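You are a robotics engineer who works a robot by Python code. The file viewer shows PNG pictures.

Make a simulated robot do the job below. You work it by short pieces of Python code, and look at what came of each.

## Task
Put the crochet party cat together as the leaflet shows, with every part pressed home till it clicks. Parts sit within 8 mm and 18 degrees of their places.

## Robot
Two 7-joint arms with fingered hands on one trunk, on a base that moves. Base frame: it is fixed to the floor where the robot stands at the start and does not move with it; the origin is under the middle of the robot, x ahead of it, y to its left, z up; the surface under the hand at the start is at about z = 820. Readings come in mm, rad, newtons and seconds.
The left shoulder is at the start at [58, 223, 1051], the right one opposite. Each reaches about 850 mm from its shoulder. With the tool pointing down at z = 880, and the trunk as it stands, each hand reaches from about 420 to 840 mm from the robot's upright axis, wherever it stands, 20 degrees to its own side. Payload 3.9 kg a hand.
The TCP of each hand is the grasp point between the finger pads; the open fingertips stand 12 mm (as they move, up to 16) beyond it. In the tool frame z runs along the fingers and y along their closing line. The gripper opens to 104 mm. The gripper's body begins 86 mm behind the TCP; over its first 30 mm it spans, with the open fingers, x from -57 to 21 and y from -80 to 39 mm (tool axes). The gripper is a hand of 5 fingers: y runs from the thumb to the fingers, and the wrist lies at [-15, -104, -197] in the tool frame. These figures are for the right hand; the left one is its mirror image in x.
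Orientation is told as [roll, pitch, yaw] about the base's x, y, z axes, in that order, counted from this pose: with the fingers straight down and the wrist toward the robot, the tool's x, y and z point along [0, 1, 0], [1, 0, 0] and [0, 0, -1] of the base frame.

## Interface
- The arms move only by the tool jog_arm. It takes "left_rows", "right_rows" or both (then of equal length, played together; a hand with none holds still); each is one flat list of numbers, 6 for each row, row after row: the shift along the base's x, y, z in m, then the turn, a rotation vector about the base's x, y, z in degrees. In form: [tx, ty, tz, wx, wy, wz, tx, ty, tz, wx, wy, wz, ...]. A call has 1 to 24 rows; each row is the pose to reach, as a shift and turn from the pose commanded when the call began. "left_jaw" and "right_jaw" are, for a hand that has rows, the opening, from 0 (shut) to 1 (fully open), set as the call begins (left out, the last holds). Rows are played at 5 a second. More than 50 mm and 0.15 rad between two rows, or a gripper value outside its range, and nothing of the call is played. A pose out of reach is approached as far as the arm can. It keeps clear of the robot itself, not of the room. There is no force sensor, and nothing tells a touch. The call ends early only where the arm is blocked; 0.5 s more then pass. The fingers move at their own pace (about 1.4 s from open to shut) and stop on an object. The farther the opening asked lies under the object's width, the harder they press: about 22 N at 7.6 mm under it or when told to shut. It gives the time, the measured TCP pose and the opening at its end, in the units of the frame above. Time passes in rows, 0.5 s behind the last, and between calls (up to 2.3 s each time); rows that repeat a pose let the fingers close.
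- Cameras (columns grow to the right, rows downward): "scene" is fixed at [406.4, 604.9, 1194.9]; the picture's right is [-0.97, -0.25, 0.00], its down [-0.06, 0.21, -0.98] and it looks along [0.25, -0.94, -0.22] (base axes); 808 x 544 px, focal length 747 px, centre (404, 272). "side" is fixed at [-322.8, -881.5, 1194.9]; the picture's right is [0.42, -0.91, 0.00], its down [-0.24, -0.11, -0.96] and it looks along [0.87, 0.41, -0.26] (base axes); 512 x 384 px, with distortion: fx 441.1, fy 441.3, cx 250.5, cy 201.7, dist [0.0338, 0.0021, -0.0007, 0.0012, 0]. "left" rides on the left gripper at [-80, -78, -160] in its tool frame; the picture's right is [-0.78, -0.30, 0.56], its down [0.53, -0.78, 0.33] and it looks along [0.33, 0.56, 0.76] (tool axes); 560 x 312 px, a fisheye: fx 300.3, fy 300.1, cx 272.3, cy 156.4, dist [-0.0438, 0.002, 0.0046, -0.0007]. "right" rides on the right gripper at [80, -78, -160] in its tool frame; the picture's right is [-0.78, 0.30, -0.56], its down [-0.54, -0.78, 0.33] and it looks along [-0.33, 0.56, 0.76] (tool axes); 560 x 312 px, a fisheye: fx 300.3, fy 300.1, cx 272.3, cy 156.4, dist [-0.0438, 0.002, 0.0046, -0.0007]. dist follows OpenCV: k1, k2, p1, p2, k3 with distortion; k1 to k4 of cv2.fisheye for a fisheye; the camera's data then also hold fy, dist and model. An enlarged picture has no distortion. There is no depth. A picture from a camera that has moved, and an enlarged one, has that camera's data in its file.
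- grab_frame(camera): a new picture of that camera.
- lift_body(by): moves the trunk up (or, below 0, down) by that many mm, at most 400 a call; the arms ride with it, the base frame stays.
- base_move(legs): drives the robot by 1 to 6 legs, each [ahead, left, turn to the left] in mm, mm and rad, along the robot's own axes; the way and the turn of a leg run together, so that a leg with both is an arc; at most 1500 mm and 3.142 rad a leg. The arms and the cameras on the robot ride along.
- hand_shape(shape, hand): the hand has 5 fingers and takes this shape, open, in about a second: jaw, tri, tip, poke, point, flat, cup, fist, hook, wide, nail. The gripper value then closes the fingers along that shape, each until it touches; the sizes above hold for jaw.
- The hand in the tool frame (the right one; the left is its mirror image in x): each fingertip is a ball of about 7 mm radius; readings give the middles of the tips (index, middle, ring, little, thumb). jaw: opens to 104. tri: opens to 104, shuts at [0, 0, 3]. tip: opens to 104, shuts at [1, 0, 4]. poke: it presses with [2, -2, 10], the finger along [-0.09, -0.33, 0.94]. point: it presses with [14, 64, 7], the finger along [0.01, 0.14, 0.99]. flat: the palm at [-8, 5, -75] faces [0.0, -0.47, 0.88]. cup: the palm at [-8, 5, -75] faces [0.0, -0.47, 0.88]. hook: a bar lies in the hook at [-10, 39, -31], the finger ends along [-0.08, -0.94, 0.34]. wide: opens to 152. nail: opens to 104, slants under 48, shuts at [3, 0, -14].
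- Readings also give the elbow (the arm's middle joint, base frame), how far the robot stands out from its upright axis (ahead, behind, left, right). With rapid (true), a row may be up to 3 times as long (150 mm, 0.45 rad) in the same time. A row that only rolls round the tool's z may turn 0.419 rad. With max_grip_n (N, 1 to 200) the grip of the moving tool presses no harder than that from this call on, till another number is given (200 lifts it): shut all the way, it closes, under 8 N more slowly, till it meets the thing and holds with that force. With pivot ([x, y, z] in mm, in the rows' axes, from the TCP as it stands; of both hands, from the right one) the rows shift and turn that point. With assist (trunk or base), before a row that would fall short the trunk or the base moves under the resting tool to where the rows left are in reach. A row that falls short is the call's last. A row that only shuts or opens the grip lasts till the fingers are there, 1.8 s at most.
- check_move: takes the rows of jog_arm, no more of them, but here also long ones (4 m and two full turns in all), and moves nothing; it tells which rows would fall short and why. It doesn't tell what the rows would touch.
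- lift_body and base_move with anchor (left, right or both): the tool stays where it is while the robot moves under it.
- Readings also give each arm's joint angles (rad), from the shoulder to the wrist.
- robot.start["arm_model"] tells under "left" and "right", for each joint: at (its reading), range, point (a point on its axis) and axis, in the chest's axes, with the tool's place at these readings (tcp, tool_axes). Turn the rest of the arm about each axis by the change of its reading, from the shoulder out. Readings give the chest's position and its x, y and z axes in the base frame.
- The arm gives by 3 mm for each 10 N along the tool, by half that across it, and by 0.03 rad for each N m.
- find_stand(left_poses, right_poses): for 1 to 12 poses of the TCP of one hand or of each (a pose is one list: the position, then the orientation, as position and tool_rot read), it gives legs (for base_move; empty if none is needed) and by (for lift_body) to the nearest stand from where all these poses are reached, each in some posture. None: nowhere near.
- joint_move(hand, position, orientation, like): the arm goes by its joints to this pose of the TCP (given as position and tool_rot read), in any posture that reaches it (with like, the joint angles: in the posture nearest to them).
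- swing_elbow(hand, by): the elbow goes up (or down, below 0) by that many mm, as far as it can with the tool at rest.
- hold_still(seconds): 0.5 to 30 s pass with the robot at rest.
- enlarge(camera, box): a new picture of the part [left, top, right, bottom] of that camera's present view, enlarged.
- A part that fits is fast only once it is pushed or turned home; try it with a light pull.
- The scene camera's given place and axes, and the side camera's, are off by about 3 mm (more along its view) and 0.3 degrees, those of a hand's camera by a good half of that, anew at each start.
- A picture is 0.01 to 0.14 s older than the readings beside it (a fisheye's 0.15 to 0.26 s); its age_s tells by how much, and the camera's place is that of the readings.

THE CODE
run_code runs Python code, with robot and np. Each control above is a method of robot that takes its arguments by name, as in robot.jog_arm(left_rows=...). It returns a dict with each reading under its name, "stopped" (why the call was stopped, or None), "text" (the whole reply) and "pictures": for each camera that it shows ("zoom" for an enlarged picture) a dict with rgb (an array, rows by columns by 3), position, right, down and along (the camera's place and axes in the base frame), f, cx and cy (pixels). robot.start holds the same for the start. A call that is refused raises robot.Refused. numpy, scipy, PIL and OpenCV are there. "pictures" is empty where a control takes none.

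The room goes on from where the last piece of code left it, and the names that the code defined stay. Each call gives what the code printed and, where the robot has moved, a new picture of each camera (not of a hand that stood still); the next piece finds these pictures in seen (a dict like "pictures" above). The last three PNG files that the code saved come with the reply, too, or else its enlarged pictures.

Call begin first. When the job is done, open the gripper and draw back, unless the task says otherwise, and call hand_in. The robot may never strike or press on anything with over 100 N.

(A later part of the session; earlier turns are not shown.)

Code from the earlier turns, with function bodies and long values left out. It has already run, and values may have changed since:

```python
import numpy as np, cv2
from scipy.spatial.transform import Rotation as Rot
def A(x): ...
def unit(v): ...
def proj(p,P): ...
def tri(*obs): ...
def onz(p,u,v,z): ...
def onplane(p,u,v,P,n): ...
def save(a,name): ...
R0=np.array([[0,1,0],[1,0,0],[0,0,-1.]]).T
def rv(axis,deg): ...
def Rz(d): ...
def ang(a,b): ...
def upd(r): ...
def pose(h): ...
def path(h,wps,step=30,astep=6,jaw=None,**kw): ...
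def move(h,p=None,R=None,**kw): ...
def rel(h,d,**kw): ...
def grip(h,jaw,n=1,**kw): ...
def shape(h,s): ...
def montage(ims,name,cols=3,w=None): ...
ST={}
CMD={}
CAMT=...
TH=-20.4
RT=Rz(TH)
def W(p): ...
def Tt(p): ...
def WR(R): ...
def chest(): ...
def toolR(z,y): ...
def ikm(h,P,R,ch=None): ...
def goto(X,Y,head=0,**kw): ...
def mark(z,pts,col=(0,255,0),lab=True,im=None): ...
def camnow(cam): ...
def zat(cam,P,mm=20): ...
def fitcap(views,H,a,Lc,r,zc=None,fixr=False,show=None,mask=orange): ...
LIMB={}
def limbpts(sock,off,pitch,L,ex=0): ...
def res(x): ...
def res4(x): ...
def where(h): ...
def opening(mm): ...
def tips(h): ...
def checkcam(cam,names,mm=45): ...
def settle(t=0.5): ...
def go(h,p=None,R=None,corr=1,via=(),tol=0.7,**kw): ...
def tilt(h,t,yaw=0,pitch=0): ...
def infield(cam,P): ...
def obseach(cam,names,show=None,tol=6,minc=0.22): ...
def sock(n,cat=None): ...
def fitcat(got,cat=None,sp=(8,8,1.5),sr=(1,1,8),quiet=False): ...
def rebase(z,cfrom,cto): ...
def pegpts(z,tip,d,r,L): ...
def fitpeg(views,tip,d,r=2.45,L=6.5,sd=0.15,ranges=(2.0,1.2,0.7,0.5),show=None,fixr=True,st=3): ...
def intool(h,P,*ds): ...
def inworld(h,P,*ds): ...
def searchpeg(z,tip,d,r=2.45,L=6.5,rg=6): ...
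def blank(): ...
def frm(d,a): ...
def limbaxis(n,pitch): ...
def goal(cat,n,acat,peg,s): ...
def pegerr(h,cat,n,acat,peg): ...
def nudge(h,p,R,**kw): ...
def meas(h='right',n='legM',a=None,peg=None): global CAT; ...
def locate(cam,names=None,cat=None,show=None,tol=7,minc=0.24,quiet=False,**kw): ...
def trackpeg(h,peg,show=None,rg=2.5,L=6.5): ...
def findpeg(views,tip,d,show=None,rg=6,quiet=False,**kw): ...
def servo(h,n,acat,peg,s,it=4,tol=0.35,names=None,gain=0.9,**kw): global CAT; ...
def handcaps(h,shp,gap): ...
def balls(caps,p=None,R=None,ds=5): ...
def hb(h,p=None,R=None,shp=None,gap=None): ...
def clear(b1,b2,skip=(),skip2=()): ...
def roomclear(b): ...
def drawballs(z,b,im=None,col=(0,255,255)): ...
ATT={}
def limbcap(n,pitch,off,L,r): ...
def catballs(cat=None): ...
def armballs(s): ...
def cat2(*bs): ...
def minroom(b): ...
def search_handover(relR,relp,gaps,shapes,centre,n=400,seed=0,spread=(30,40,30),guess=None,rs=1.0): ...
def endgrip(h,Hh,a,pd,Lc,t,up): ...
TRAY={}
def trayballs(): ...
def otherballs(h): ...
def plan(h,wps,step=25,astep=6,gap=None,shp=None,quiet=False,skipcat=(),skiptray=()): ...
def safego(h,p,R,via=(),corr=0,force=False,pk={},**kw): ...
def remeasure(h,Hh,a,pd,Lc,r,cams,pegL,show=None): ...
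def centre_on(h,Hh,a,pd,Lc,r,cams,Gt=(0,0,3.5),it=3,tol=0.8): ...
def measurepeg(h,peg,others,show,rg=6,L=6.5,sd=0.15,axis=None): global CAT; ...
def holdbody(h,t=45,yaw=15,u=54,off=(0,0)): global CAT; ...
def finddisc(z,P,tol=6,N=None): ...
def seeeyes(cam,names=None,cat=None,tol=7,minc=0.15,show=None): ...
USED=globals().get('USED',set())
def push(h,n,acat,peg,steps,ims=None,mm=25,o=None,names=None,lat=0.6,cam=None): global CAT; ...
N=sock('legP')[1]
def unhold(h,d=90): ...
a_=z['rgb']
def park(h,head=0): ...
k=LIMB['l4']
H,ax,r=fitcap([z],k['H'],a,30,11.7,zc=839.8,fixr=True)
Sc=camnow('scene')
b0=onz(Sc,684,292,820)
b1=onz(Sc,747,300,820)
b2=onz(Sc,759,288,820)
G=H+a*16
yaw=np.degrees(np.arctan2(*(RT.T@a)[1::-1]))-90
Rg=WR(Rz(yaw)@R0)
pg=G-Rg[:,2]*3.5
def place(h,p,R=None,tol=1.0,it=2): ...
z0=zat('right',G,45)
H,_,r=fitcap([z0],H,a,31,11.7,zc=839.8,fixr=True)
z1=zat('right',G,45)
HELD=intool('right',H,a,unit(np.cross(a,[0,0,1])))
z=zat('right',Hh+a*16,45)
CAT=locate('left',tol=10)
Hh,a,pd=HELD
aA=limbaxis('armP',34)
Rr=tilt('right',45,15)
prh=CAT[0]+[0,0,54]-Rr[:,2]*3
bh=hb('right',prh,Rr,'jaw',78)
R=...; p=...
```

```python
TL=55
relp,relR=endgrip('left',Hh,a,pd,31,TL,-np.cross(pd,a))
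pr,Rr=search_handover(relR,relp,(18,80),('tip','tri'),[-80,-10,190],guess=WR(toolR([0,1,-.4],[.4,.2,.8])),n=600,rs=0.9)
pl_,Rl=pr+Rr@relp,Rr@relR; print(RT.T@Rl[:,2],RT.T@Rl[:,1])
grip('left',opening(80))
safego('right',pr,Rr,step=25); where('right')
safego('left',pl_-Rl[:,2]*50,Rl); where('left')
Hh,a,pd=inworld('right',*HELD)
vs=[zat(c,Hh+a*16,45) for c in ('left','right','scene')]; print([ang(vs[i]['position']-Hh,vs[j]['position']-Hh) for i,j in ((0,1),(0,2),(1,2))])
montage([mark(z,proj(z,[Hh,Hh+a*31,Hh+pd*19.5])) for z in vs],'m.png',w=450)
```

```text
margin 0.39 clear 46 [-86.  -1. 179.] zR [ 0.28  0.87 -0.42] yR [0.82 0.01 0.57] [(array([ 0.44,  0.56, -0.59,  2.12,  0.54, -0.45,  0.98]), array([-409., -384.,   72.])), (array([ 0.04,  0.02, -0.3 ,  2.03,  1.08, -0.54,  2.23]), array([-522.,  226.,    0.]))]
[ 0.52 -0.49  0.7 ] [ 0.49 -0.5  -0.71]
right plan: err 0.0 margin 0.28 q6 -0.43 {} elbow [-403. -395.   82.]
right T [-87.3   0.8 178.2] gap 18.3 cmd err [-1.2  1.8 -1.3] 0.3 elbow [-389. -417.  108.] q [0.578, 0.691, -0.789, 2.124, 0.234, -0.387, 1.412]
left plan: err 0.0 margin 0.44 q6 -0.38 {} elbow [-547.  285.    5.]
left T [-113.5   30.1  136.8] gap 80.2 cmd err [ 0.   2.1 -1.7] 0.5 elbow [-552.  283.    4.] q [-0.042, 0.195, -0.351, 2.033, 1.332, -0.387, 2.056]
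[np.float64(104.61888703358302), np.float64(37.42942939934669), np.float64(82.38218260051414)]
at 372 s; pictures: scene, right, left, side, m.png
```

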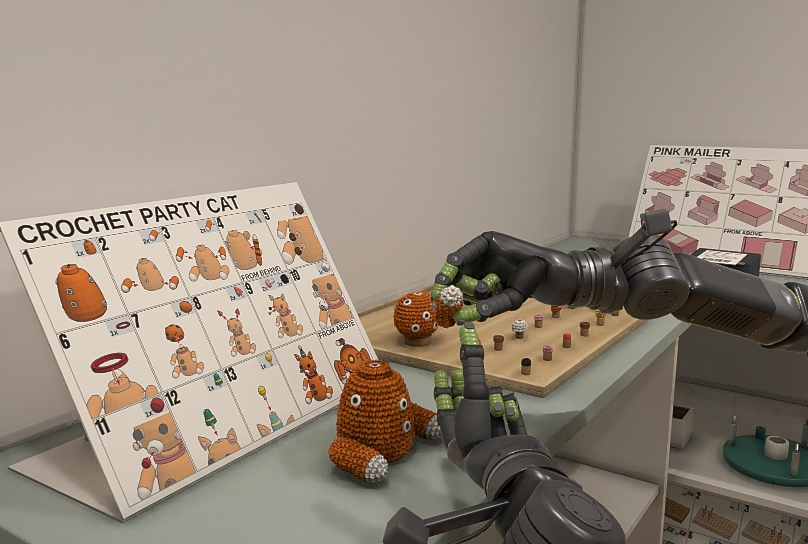

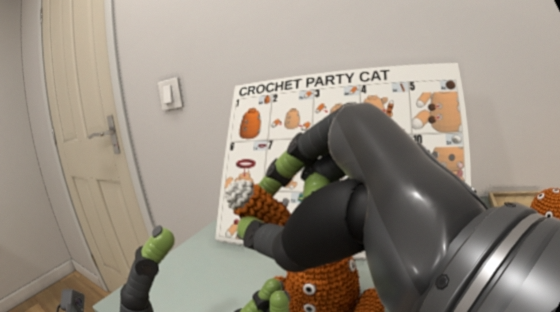

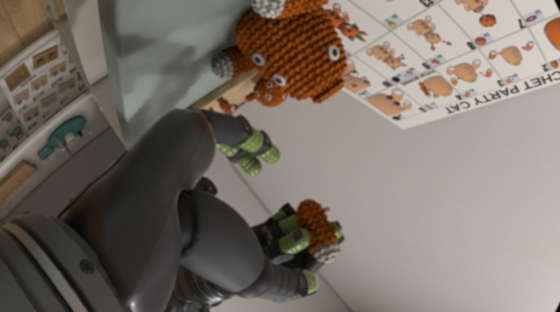

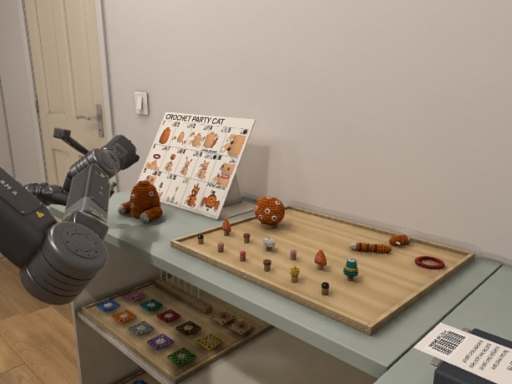

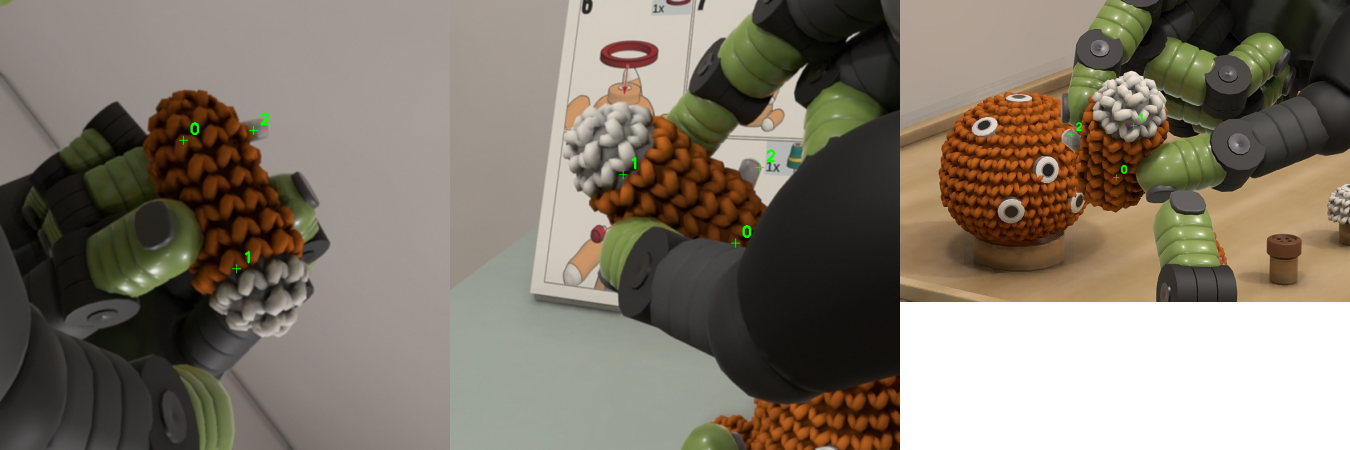

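```python
k_=560/450
Pw,e=tri((vs[0],259*k_,290*k_),(vs[1],160*k_,148*k_)); tp,e2=tri((vs[0],266*k_,127*k_),(vs[1],301*k_,165*k_)); print(e,e2,RT.T@(Pw-Hh-a*31),RT.T@(tp-Hh-pd*19.5))
sh=[]; H2,a2,pd2=remeasure('left',Hh+(Pw-Hh-a*31),a,pd,31,11.5,['left','right'],0,sh)
print('paw',RT.T@(H2+a2*31-Pw),'peg along/radial',(tp-H2)@a2,np.linalg.norm(np.cross(tp-H2,a2)),ang(tp-H2,pd2))
montage(sh,'m.png',w=400)
```

```text
[0.13 0.13] [0.36 0.36] [0.13 2.23 5.8 ] [1.43 3.08 0.01]
limb moved [ 0.4  0.6 -4.3] own view [-0.1 -0.1] turned 5.4
paw [ 2.   -0.82 -2.33] peg along/radial 0.03707127801621429 19.473318287683025 2.895779567381354
at 372 s; pictures: m.png
```

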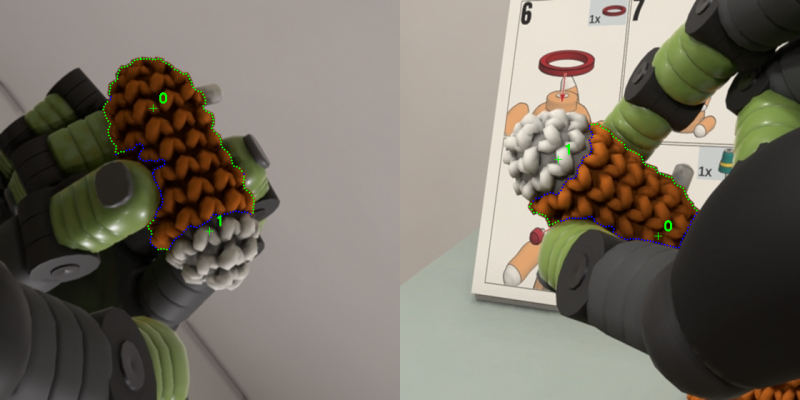

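```python
Hh,a,pd=H2,a2,pd2
pl_,Rl=endgrip('left',Hh,a,pd,33,TL,-np.cross(pd,a)); pl_=pl_-Rl[:,2]*0.8
plan('left',[(pl_,Rl)])
nudge('left',pl_-Rl[:,2]*15,Rl,step=12); settle()
Hh,a,pd=centre_on('left',Hh,a,pd,33,11.5,['left','right'],Gt=(0,0,12),it=1)
Hh,a,pd=centre_on('left',Hh,a,pd,33,11.5,['left','right'],Gt=(0,0,4.3),it=3)
im0=[zat(c,Hh+a*16,50)['rgb'] for c in ('left','scene')]
grip('left',0.0,n=6,max_grip_n=200); settle(); where('left'); print(ST['left_fingertips'])
montage(im0+[zat(c,Hh+a*16,50)['rgb'] for c in ('left','scene')],'m.png',w=400,cols=4)
```

```text
left plan: err 0.0 margin 0.35 q6 -0.56 {'hand': (11.4, 'f2', 'th')} elbow [-523.  205.    0.]
limb moved [ 1.2 -2.6 -1.9] own view [-0. -0.] turned 3.2
 centre in tool [-0.76  2.66 17.8 ] axis [-0.04 -1.   -0.03]
limb moved [0.7 0.1 1.4] own view [-0.  -0.1] turned 5.2
 centre in tool [-1.11  1.43 13.71] axis [ 0.01 -0.99 -0.11]
limb moved [-0.  -0.1 -0.1] own view [-0.1 -0.1] turned 0.2
 centre in tool [-1.03  1.54 13.7 ] axis [ 0.01 -0.99 -0.11]
limb moved [0.5 2.4 0.1] own view [-0.1 -0.1] turned 0.5
 centre in tool [-0.24 -1.88  3.  ] axis [ 0.02 -0.99 -0.11]
limb moved [-0.9 -1.4 -0.1] own view [-0.1 -0.1] turned 0.4
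 centre in tool [-0.32  1.04  4.99] axis [ 0.01 -0.99 -0.1 ]
left T [-89.2   7.  174.6] gap 42.9 cmd err [-1.5  0.1 -0.2] 0.3 elbow [-512.  249.    3.] q [0.073, 0.098, -0.34, 2.093, 0.864, -0.585, 2.52]
[[-8.8, 31.4, 4.2], [9.5, 31.5, 3.2], [24.8, -5.2, -65.4], [37.2, -5.0, -70.5], [0.0, -28.6, 2.7]]
at 380 s; pictures: scene, left, side, m.png
```

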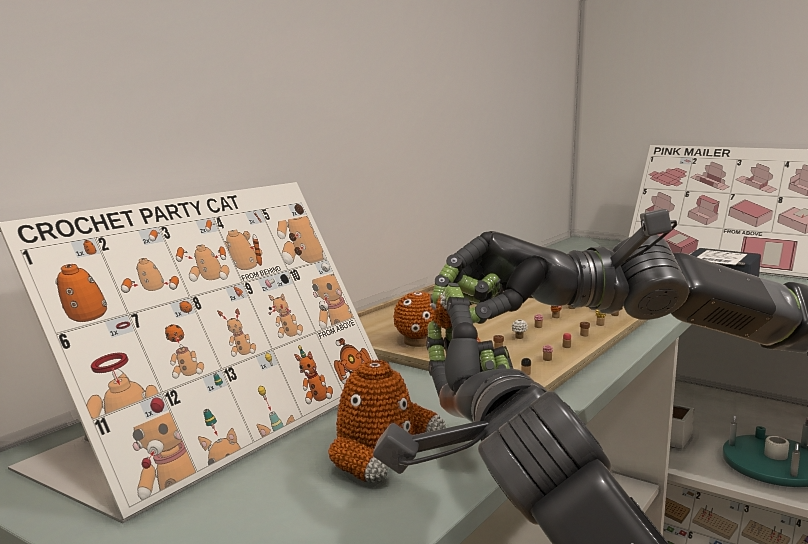

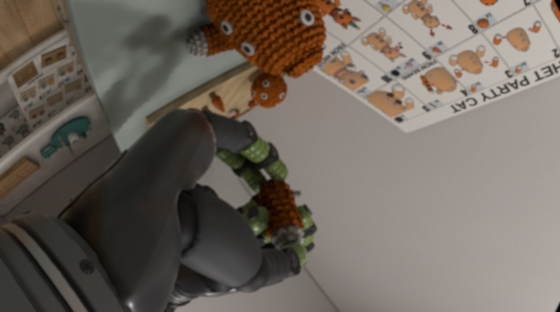

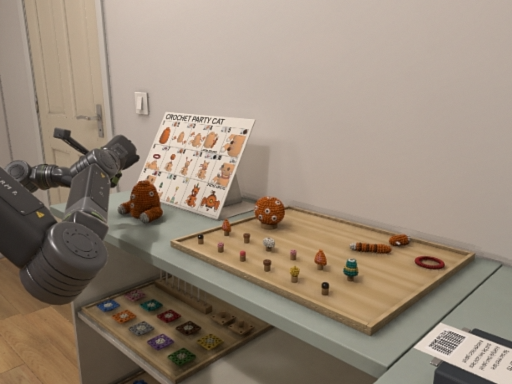

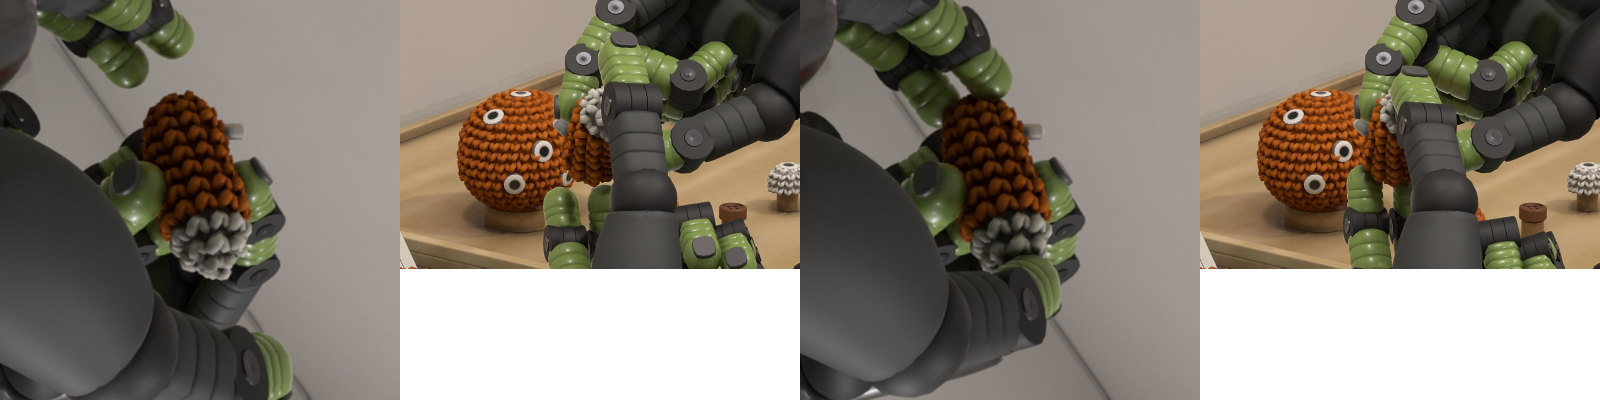

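```python
HELD=intool('left',Hh,a,pd)
grip('right',opening(36),n=4); settle(); where('left'); p,R=CMD['right']; move('right',p-R[:,2]*45,R,step=12); where('left')
p,R=CMD['right']
safego('right',W([-20,-130,140]),tilt('right',35,10))
shape('right','jaw'); grip('right',1.0)
PEG=(HELD[0]+HELD[2]*19.5,HELD[2],HELD[1])
p,R=goal(CAT,'armP',aA,PEG,35); p=p+RT@[-25,0,25]
safego('left',p,R,via=[(W([-100,70,190]),Rot.from_rotvec(0.5*Rot.from_matrix(R@CMD['left'][1].T).as_rotvec()).as_matrix()@CMD['left'][1])]); where('left')
sh=[]; PEG2=measurepeg('left',PEG,['right'],sh,axis=(19.5,31,11.5)); print(PEG2); montage(sh,'m.png',cols=4,w=300)
```

```text
left T [-89.1   7.  174.7] gap 42.8 cmd err [-1.4  0.1 -0.1] 0.3 elbow [-513.  249.    1.] q [0.073, 0.098, -0.34, 2.093, 0.864, -0.585, 2.52]
left T [-89.4   6.6 174.7] gap 42.8 cmd err [-1.6 -0.3 -0.1] 0.3 elbow [-513.  250.    4.] q [0.073, 0.098, -0.34, 2.091, 0.864, -0.585, 2.519]
right plan: err 0.0 margin 0.35 q6 -0.39 {'hand': (36.8, 'tht', 'f1t')} elbow [-332. -453.  218.]
left plan: err 0.0 margin 0.33 q6 -0.59 {} elbow [-419.  423.   93.]
left T [-41.4  93.1 112.3] gap 42.4 cmd err [-0.8  0.3 -0.9] 0.1 elbow [-403.  453.  132.] q [0.593, 0.81, -0.78, 2.054, 0.293, -0.524, 1.101]
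cat by ['left'] ['neck', 'b1', 'b2', 'armP'] T [5.37 3.28 0.02] rpy [-0.11 -0.03  1.57] res 0.04 sd [0.2 0.2 0.2 0.3 0.3 0.4]
cat by ['right'] ['neck', 'b1', 'b2', 'armM'] T [ 4.86  5.25 -0.6 ] rpy [-0.02 -0.07  1.89] res 0.02 sd [0.2 0.2 0.5 0.2 0.2 0.2]
peg moved [ 1.2  0.1 -4.3] ray miss [2.34 2.34] dir [-0.   -0.97 -0.24] turned 8.7
axis [-0.83  0.19 -0.52] angle to peg 93.2 peg from axis [ 0.09 -0.88 -0.47]
(array([-9.42, 14.03, 26.05]), array([-0.68, -0.03,  0.73]), array([ 0.02, -0.99, -0.1 ]))
at 400 s; pictures: scene, right, left, side, m.png
```

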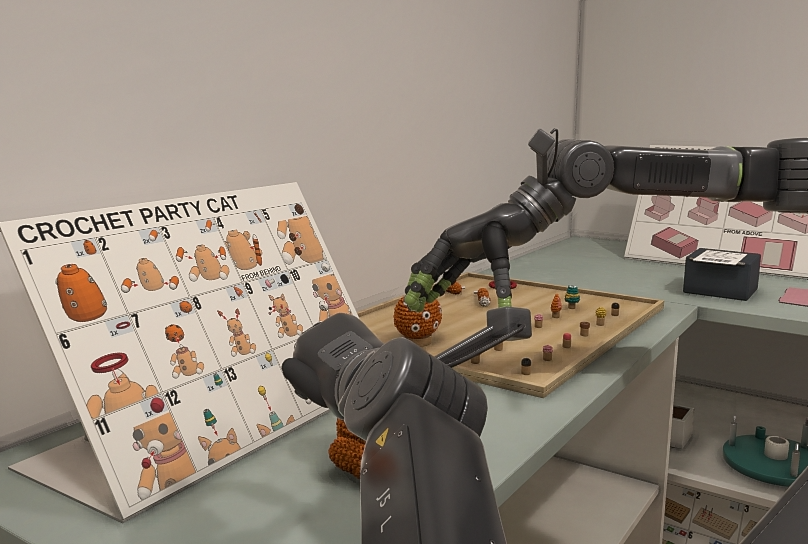

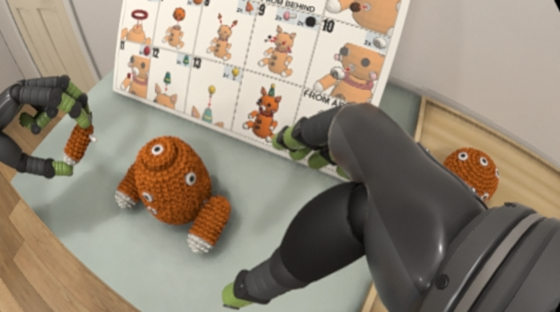

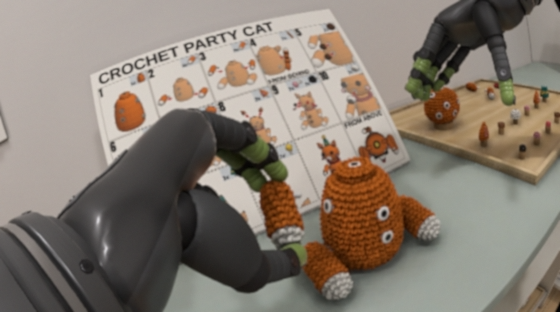

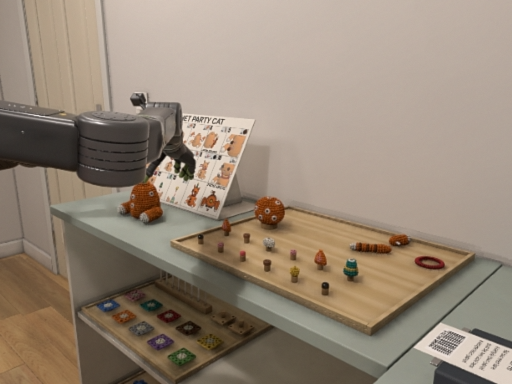

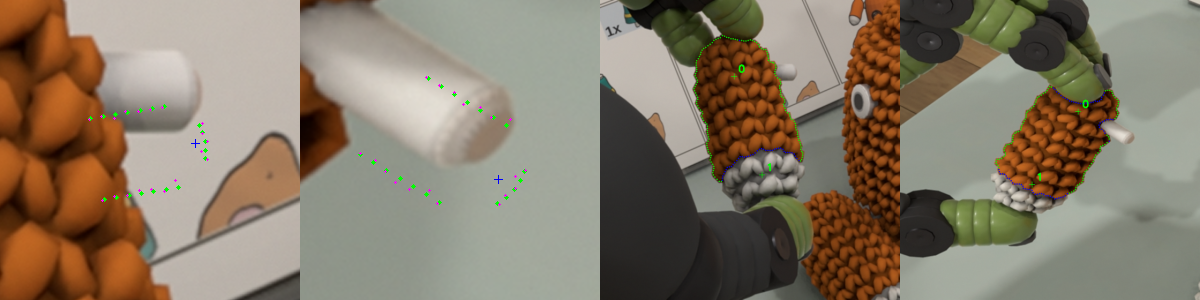

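```python
def reseed(h,peg,others,uvs,show,L=5.5,sd=0.1):
    """uvs: tip as seen in the 300 px tiles that were centred on peg"""
    c=locate(h,quiet=True); tp,d,a=inworld(h,*peg); vs=[zat(h,tp,12)]
    for o in others:
        co=locate(o,quiet=True); vs.append(rebase(zat(o,tp+(co[0]-c[0]),12),co,c))
    ob=[]
    for z,uv in zip(vs,uvs):
        k=16/(z['f']/np.linalg.norm(tp-z['position'])); ob.append((z,*(proj(z,tp-d*3)+(A(uv)-150)/k)))
    t,e=tri(*ob); return vs,t,e
vs,t,e=reseed('left',PEG2,['right'],[(190,92),(188,137)],None); print(e)
d0=pose('left')[1]@PEG[1]; sh=[]
t2,d2,_=fitpeg(vs,t,d0,r=2.48,L=5.5,ranges=(1.0,0.7,0.5),show=sh,sd=0.1); print(t2-t,RT.T@d2,ang(d2,d0))
a2=pose('left')[1]@PEG2[2]; print(ang(a2,d2))
PEG=intool('left',t2,unit(d2-0.7*a2*(d2@a2)),a2); print(PEG); montage(sh,'m.png')
```

```text
[0.03 0.03]
[-0.26 -0.08  0.28] [ 0.04 -0.93 -0.37] 1.0009753749375985
90.92907476459693
(array([-11.27,  16.49,  24.47]), array([-0.58, -0.09,  0.81]), array([ 0.02, -0.99, -0.1 ]))
at 403 s; pictures: m.png
```

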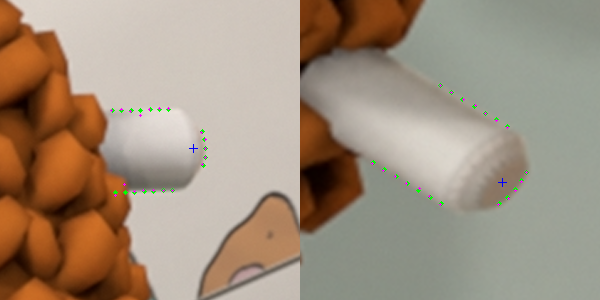

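```python
holdbody('right')
CAT=locate('left'); p,R=goal(CAT,'armP',aA,PEG,16)
safego('left',p,R,step=15)
sh=[]; PEG_=trackpeg('left',PEG,sh,rg=1.5,L=5)
servo('left','armP',aA,PEG,7,it=1); servo('left','armP',aA,PEG,3,it=3)
z=zat('left',inworld('left',*PEG)[0],25); P,N=sock('armP')
montage(sh+[cv2.resize(mark(z,proj(z,[P,P+N*5,inworld('left',*PEG)[0]]),lab=False),(400,400))],'m.png')
```

```text
cat by ['right'] ['neck', 'b1', 'b2', 'armM'] T [ 4.89  5.4  -0.59] rpy [ 0.08 -0.09  1.93] res 0.03 sd [0.2 0.2 0.5 0.2 0.2 0.2]
right plan: err 0.0 margin 0.85 q6 -0.83 {'cat': (22.1, 'tht', 'body')} elbow [-291. -361.  157.]
right plan: err 0.0 margin 0.90 q6 -0.72 {'table': (28.4, 'f2t'), 'cat': (9.3, 'tht', 'body')} elbow [-285. -361.  165.]
right T [ 9.8  1.6 57.4] gap 78.5 cmd err [ 2.4 -0.3  1.9] 0.5 elbow [-266. -382.  217.] q [1.21, 0.569, -1.356, 1.403, 1.59, -0.56, 0.583]
cat by ['left'] ['neck', 'b1', 'b2', 'armP'] T [10.48  6.59  0.3 ] rpy [-0.01  0.02  1.12] res 0.01 sd [0.2 0.2 0.2 0.3 0.3 0.4]
left plan: err 0.0 margin 0.55 q6 -0.44 {'cat': (27.7, 'tht', 'legP')} elbow [-389.  426.  112.]
  peg in hand: sideways 0.24, lengthwise 0.26
cat by ['left'] ['neck', 'b1', 'b2', 'armP'] T [12.27  6.31  0.58] rpy [ 0.04 -0.07  1.51] res 0.01 sd [0.2 0.2 0.2 0.3 0.3 0.4]
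  tip: out 17.23, across -1.00 1.13; tilt 0.5 roll 0.0
  tip: out 7.14, across -0.54 0.08; tilt 0.6 roll -0.0
cat by ['left'] ['neck', 'b1', 'b2', 'armP'] T [10.76  5.78 -1.02] rpy [ 0.06 -0.13  1.83] res 0.00 sd [0.2 0.2 0.2 0.3 0.3 0.4]
  tip: out 7.08, across -0.45 0.07; tilt 0.7 roll -0.1
  tip: out 2.75, across 0.30 -0.37; tilt 0.9 roll -0.1
dropped armP
  tip: out 2.64, across 0.47 -0.38; tilt 0.6 roll -0.1
  tip: out 3.00, across -1.22 -0.24; tilt 1.0 roll -0.2
at 422 s; pictures: scene, right, left, side, m.png
```

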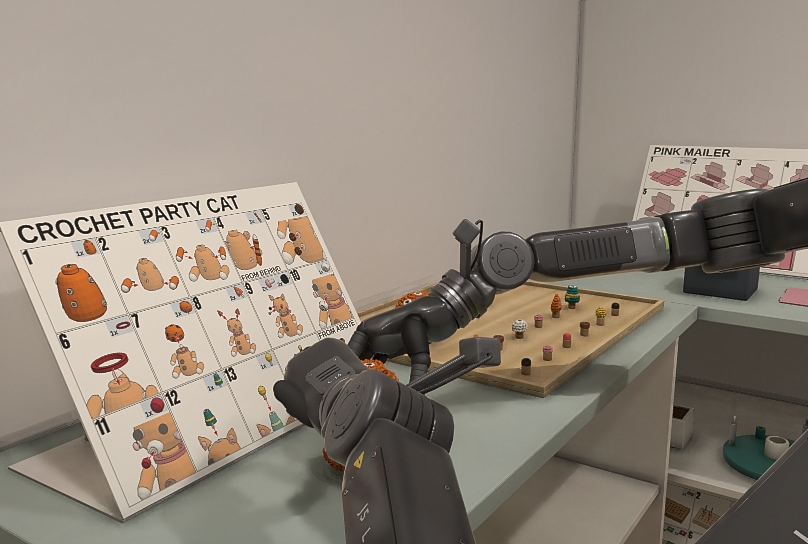

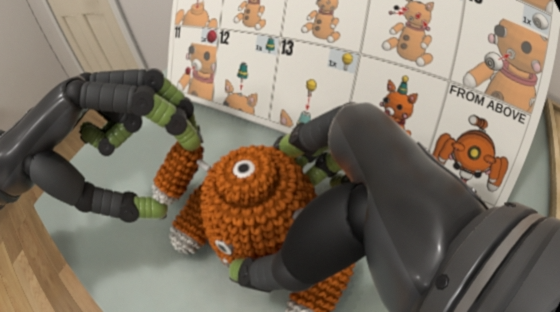

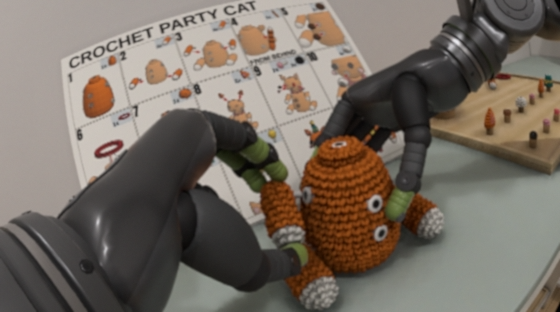

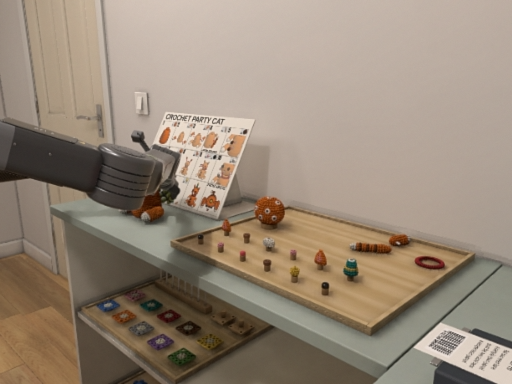

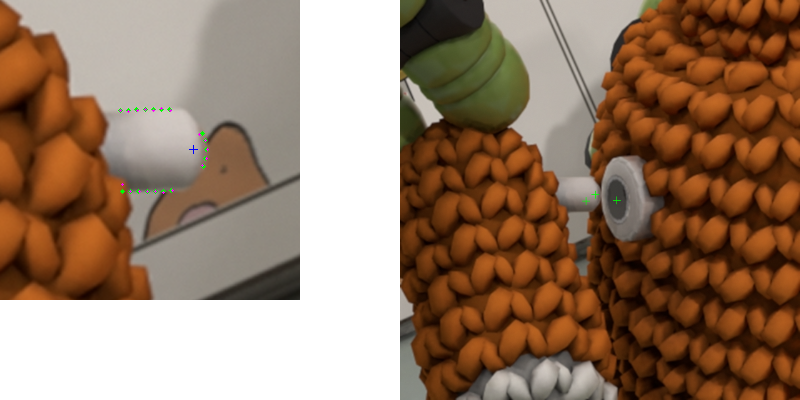

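```python
ims=[]; es=push('left','armP',aA,PEG,[1.2,1.5,2,2.5,2.5],ims,mm=22); montage(ims,'m.png',cols=5,w=280)
```

```text
dropped armP
step 1.2 lag -0.6 other -0.2 gap 41.6  tip: out 1.83, across -0.48 0.48; tilt 0.7 roll -0.2
step 1.5 lag -0.6 other -0.2 gap 41.6  tip: out -0.36, across -0.12 0.43; tilt 0.7 roll -0.2
step 2.0 lag -0.3 other -0.2 gap 41.6  tip: out -2.39, across 0.35 0.23; tilt 0.7 roll -0.2
step 2.5 lag -1.6 other -0.2 gap 41.8  tip: out -5.36, across -0.02 0.27; tilt 0.8 roll -0.3
step 2.5 lag -0.8 other -0.2 gap 42.6  tip: out -7.11, across -0.04 -0.13; tilt 0.7 roll -0.4
at 427 s; pictures: scene, left, side, m.png
```

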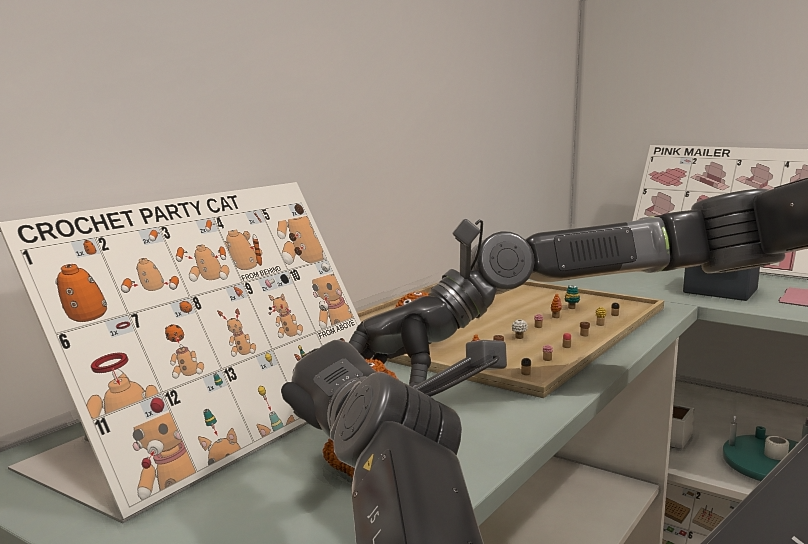

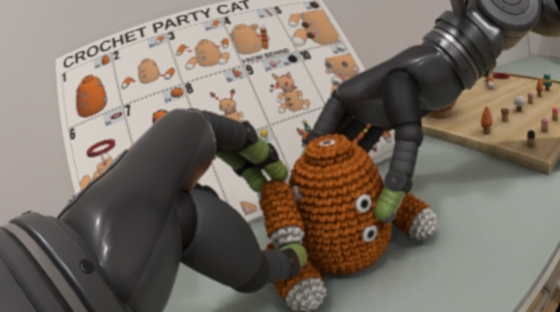

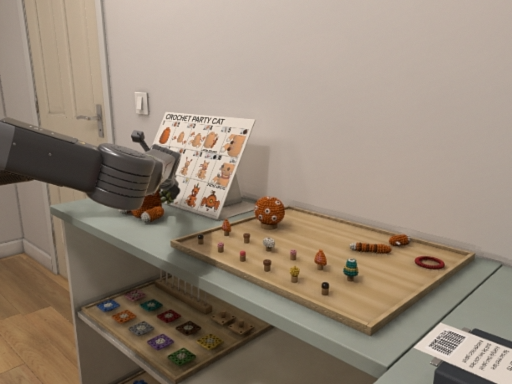

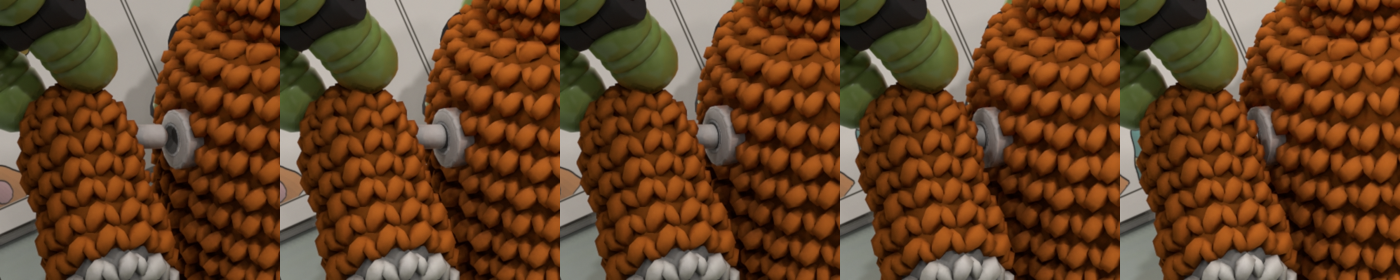

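```python
ims=[]; es=push('left','armP',aA,PEG,[2.5,2.5,2.5,2],ims,mm=22,lat=0.3); es=push('left','armP',aA,PEG,[-6,-4,-2.5],ims,mm=22,lat=0); montage(ims,'m.png',cols=7,w=220)
```

```text
step 2.5 lag -0.6 other -0.0 gap 42.6  tip: out -8.81, across 0.40 0.12; tilt 0.6 roll -0.5
step 2.5 lag 2.2 other 0.1 gap 42.7  tip: out -9.08, across 0.28 0.13; tilt 0.8 roll -0.5
step 2.5 lag 3.1 other 0.8 gap 42.6  tip: out -9.41, across 0.16 0.09; tilt 1.1 roll -0.7
step 2.0 lag 3.7 other 1.2 gap 42.6  tip: out -9.56, across 0.10 0.09; tilt 1.0 roll -0.6
step -6.0 lag 0.1 other 0.9 gap 41.9  tip: out -8.95, across 0.28 0.07; tilt 0.7 roll -0.6
step -4.0 lag -1.2 other -1.0 gap 42.0  tip: out -8.47, across 0.11 0.26; tilt 1.1 roll -0.7
step -2.5 lag -1.7 other -1.3 gap 42.0  tip: out -8.33, across 0.19 0.05; tilt 1.0 roll -0.8
at 435 s; pictures: scene, side, m.png
```

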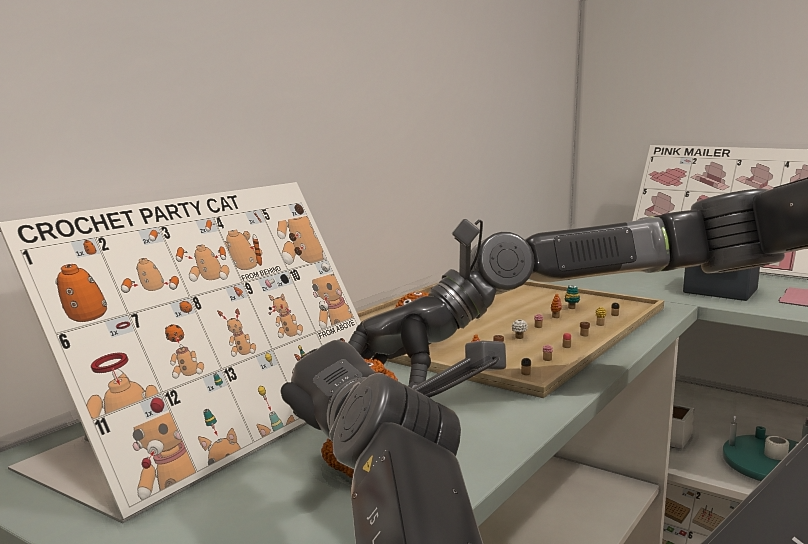

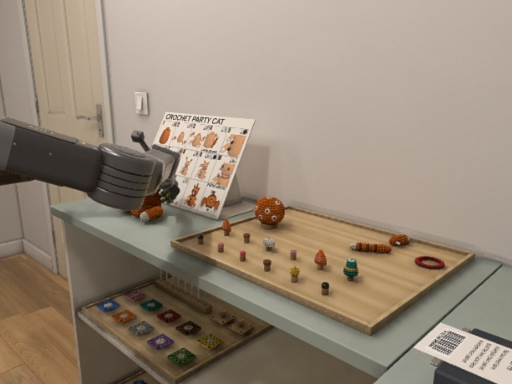

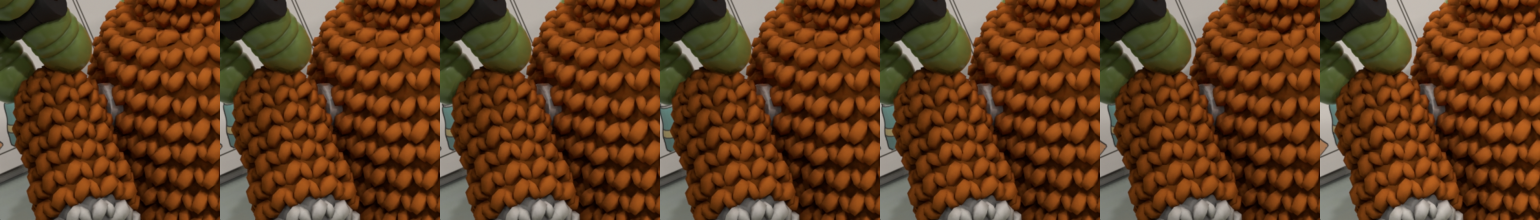

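```python
N=sock('armP')[1]; rel('left',-N*5,step=4); USED.add('armP'); ATT['armP']=limbcap('armP',34,11,31,11.5)
grip('left',opening(70),n=3)
p,R=CMD['left']; path('left',[(p-R[:,2]*25+N*10,R),(p-R[:,2]*60+N*30+[0,0,30],R)],step=15)
unhold('right'); settle(); CAT=locate('left')
z=zat('left',CAT[0]+[0,0,50],80); save(z['rgb'],'m.png')
park('left'); park('right')
def across(G,a,tl,roll):
    """pinch across a lying limb; paw on the little-finger side, thumb on the peg side; leaned tl toward the camera side, rolled about the limb"""
    y=np.cross(a,[0,0,1])*-1; R=toolR([0,0,-1],y); R=rv(y,tl)@R
    if (R[:,2]@a)<0: R=rv(y,-2*tl)@R
    R=rv(a,roll)@R; return G-R[:,2]*3.5,R
k=LIMB['l3']; a=unit(k['a']*[1,1,0]); G=k['H']+a*15; G[2]=839.8
ch0=(A(ST['chest position']),A(ST['chest axes']).T); x,y,hd=ST['robot x, y, heading']
def chestfor(X,Y,head):
    x,y,hd=ST['robot x, y, heading']; cp,cR=chest(); Q=Rz(TH+head-np.degrees(hd)); return W([X,Y,0])*[1,1,0]+Q@(cp-[x,y,0]),Q@cR
for st in [(-485,-400,15),(-480,-420,10)]:
    ch=chestfor(*st)
    for tl in (10,20,30):
        p,R=across(G,a,tl,-8); s=ikm('right',p,R,ch); o=[st,tl,'peg side up' if R[2,1]<0 else 'down',round(s['err']),round(s['marg'],2),roomclear(hb('right',p,R,'tip',38))]
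        for yw in (-30,-45):
            a2=RT@Rz(yw)@[0,-1,0]; p,R=across(W([190,-500,20]),a2,tl,10); s=ikm('right',p,R,ch); o+=[yw,round(s['err']),round(s['marg'],2)]
        print(*o)
    for yw in (60,45):
        R=tilt('right',33,yw); s=ikm('right',W([190,-500,22]),R,ch); print('  e2e',yw,round(s['err']),round(s['marg'],2),Tt(s['elbow']).round())
```

```text
cat by ['left'] ['neck', 'b1', 'b2'] T [10.26  6.82 -0.06] rpy [-0.04  0.04  1.86] res 0.01 sd [0.2 0.4 0.4 0.4 0.3 0.5]
left plan: err 0.0 margin 0.37 q6 -0.65 {} elbow [-343.  493.  298.]
right plan: err 0.0 margin 0.45 q6 -0.83 {} elbow [-342. -486.  307.]
(-485, -400, 15) 10 peg side up 28 0.06 {'table': (0.6, 'f0t'), 'wall': (10.8, 'f3'), 'leaflet': (378.4, 'palm')} -30 0 0.32 -45 0 0.21
(-485, -400, 15) 20 peg side up 0 0.45 {'table': (0.6, 'f0t'), 'wall': (19.5, 'f3'), 'leaflet': (374.1, 'palm')} -30 0 0.26 -45 0 0.2
(-485, -400, 15) 30 peg side up 0 0.8 {'table': (0.6, 'f0t'), 'wall': (29.0, 'f3'), 'leaflet': (370.5, 'palm')} -30 0 0.24 -45 5 0.17
  e2e 60 37 0.03 [ -81. -622.  264.]
  e2e 45 0 0.41 [-100. -657.  211.]
(-480, -420, 10) 10 peg side up 42 0.04 {'table': (0.6, 'f0t'), 'wall': (10.8, 'f3'), 'leaflet': (378.4, 'palm')} -30 0 0.35 -45 0 0.27
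(-480, -420, 10) 20 peg side up 2 0.09 {'table': (0.6, 'f0t'), 'wall': (19.5, 'f3'), 'leaflet': (374.1, 'palm')} -30 0 0.31 -45 0 0.3
(-480, -420, 10) 30 peg side up 0 0.68 {'table': (0.6, 'f0t'), 'wall': (29.0, 'f3'), 'leaflet': (370.5, 'palm')} -30 0 0.33 -45 37 0.2
  e2e 60 45 0.08 [ -95. -639.  260.]
  e2e 45 4 0.15 [ -99. -649.  244.]
at 453 s; pictures: scene, right, left, side, m.png
```

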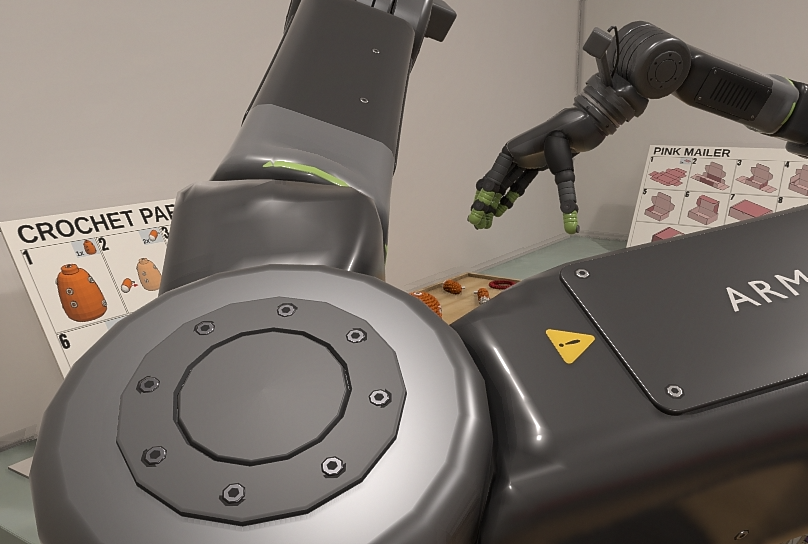

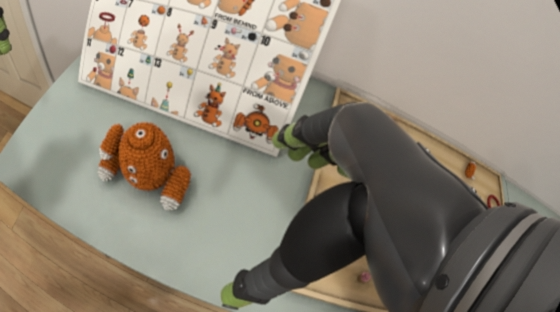

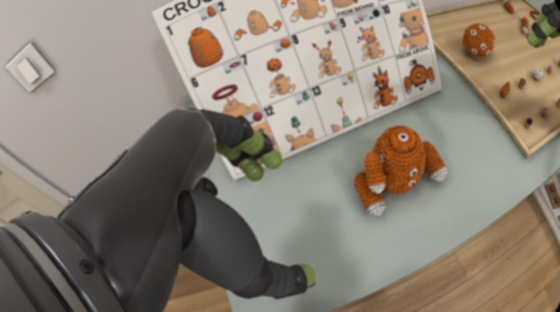

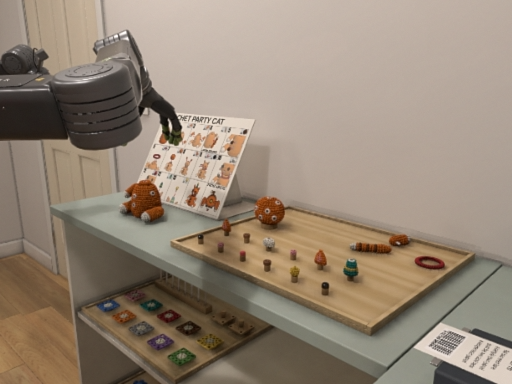

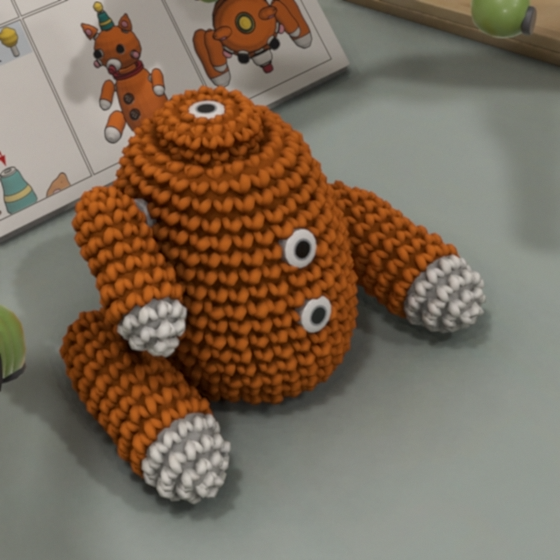

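```python
def park(h,head=0):
    x,y,hd=ST['robot x, y, heading']; s=1 if h=='left' else -1; Q=Rz(np.degrees(hd))
    safego(h,A([x,y,1050])+Q@[490,s*(120 if h=='left' else 170),0],Q@RT.T@tilt(h,22))
shape('right','tip'); grip('right',opening(36))
goto(-487,-400,15)
del TRAY['l3']
pg,Rg=across(G,a,23,-7)
safego('right',pg+[0,0,35]-Rg[:,2]*8,Rg,via=[(W([170,-560,170]),Rg)]); where('right')
z=zat('right',G,45); sh=[]; H,ax,r=fitcap([z],k['H'],a,31,11.6,zc=839.8,fixr=True,show=sh); print(Tt(H),Tt(k['H']),RT.T@ax,RT.T@a)
save(sh[0],'m.png')
```

```text
base at [-489. -393.] 15.5
right plan: err 0.0 margin 0.51 q6 -1.10 {'wall': (25.2, 'f3')} elbow [-104. -707.  243.]
right T [ 281.6 -609.8   65.8] gap 35.2 cmd err [-2.5 -0.1  0.5] 0.1 elbow [-103. -732.  280.] q [1.436, 0.731, -1.34, 0.778, 1.644, -0.935, -1.126]
[ 275.28 -606.53   19.8 ] [ 273.88 -606.97   20.88] [ 0.88 -0.47 -0.  ] [ 0.93 -0.38  0.  ]
at 464 s; pictures: scene, right, left, side, m.png
```

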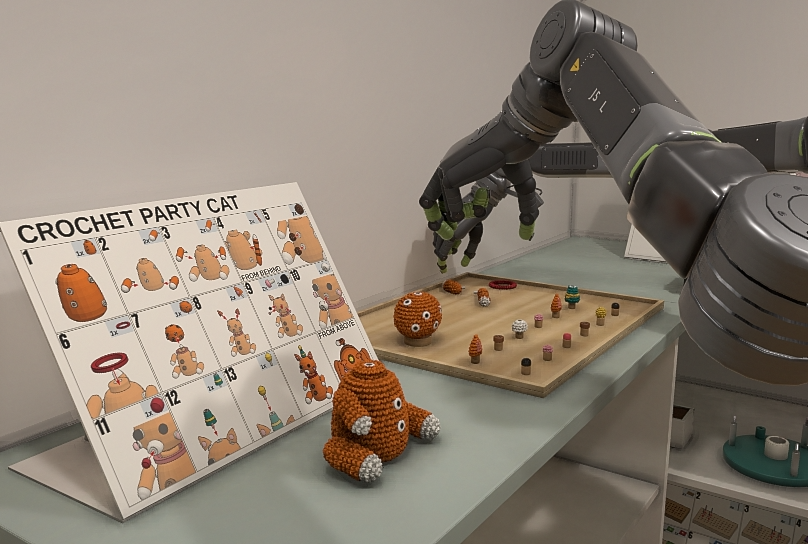

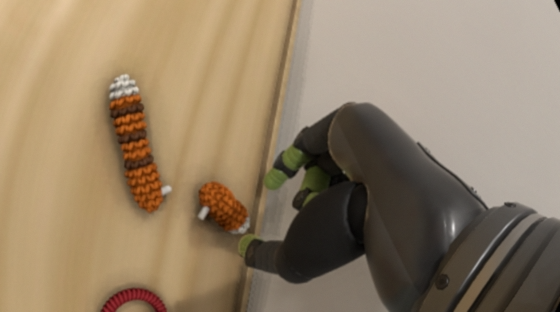

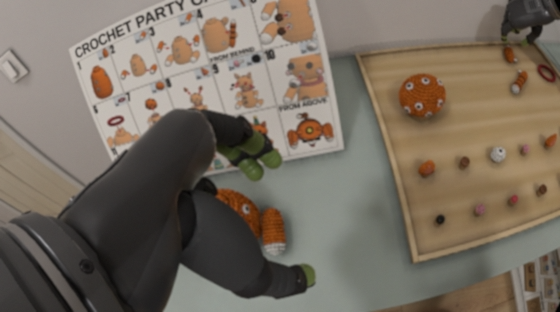

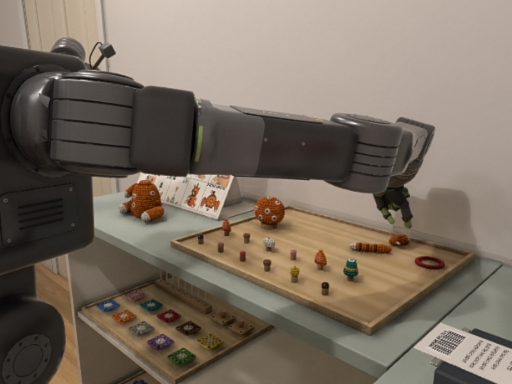

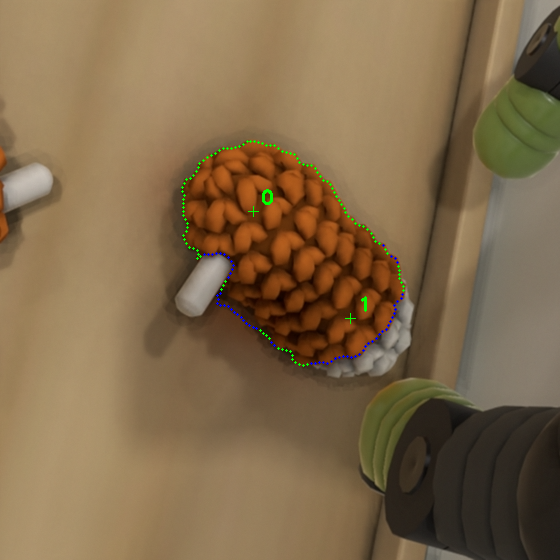

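```python
a=unit(ax+a); G=H+a*15.5; G[2]=820+20.3
pg,Rg=across(G,a,23,-7)
place('right',pg+[0,0,12],Rg,it=1); place('right',pg,Rg,it=1); where('right')
HELD=intool('right',H,a,unit(np.cross(a,[0,0,1])))
grip('right',0.0,n=3,max_grip_n=15); where('right')
rel('right',RT@[-8,0,35],step=12)
a2=RT@Rz(-42)@[0,-1,0]; Gs=W([185,-495,20.8]); ps,Rs=across(Gs,a2,23,10)
Rm=Rot.from_rotvec(0.5*Rot.from_matrix(Rs@Rg.T).as_rotvec()).as_matrix()@Rg
safego('right',ps+[0,0,30],Rs,via=[(W([225,-560,110]),Rm),(ps+[0,0,70],Rs)]); where('right')
Hh,a,pd=inworld('right',*HELD); print(RT.T@a,RT.T@pd,Tt(Hh))
z=zat('right',Hh+a*16,45); save(mark(z,proj(z,[Hh,Hh+a*31,Hh+pd*19.5])),'m.png')
```

```text
right T [ 289.1 -611.9   24.3] gap 35.2 cmd err [ 0.1  0.4 -0.2] 0.4 elbow [ -98. -717.  265.] q [1.367, 0.67, -1.337, 0.672, 1.642, -0.857, -1.143]
right T [ 289.1 -611.9   24.3] gap 18.1 cmd err [ 0.1  0.4 -0.2] 0.4 elbow [ -98. -717.  265.] q [1.367, 0.67, -1.337, 0.672, 1.642, -0.857, -1.143]
right plan: err 0.0 margin 0.06 q6 -0.94 {'table': (32.8, 'tht'), 'wall': (30.9, 'f3')} elbow [ -90. -567.  231.]
right T [ 184.5 -492.8   53. ] gap 16.5 cmd err [-1.   0.8 -1. ] 0.3 elbow [ -84. -574.  270.] q [1.435, 0.239, -1.553, 0.85, 0.628, -1.829, 1.466]
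[-0.67 -0.74  0.  ] [-0.71  0.64 -0.3 ] [ 194.77 -482.07   48.37]
at 477 s; pictures: scene, right, side, m.png
```

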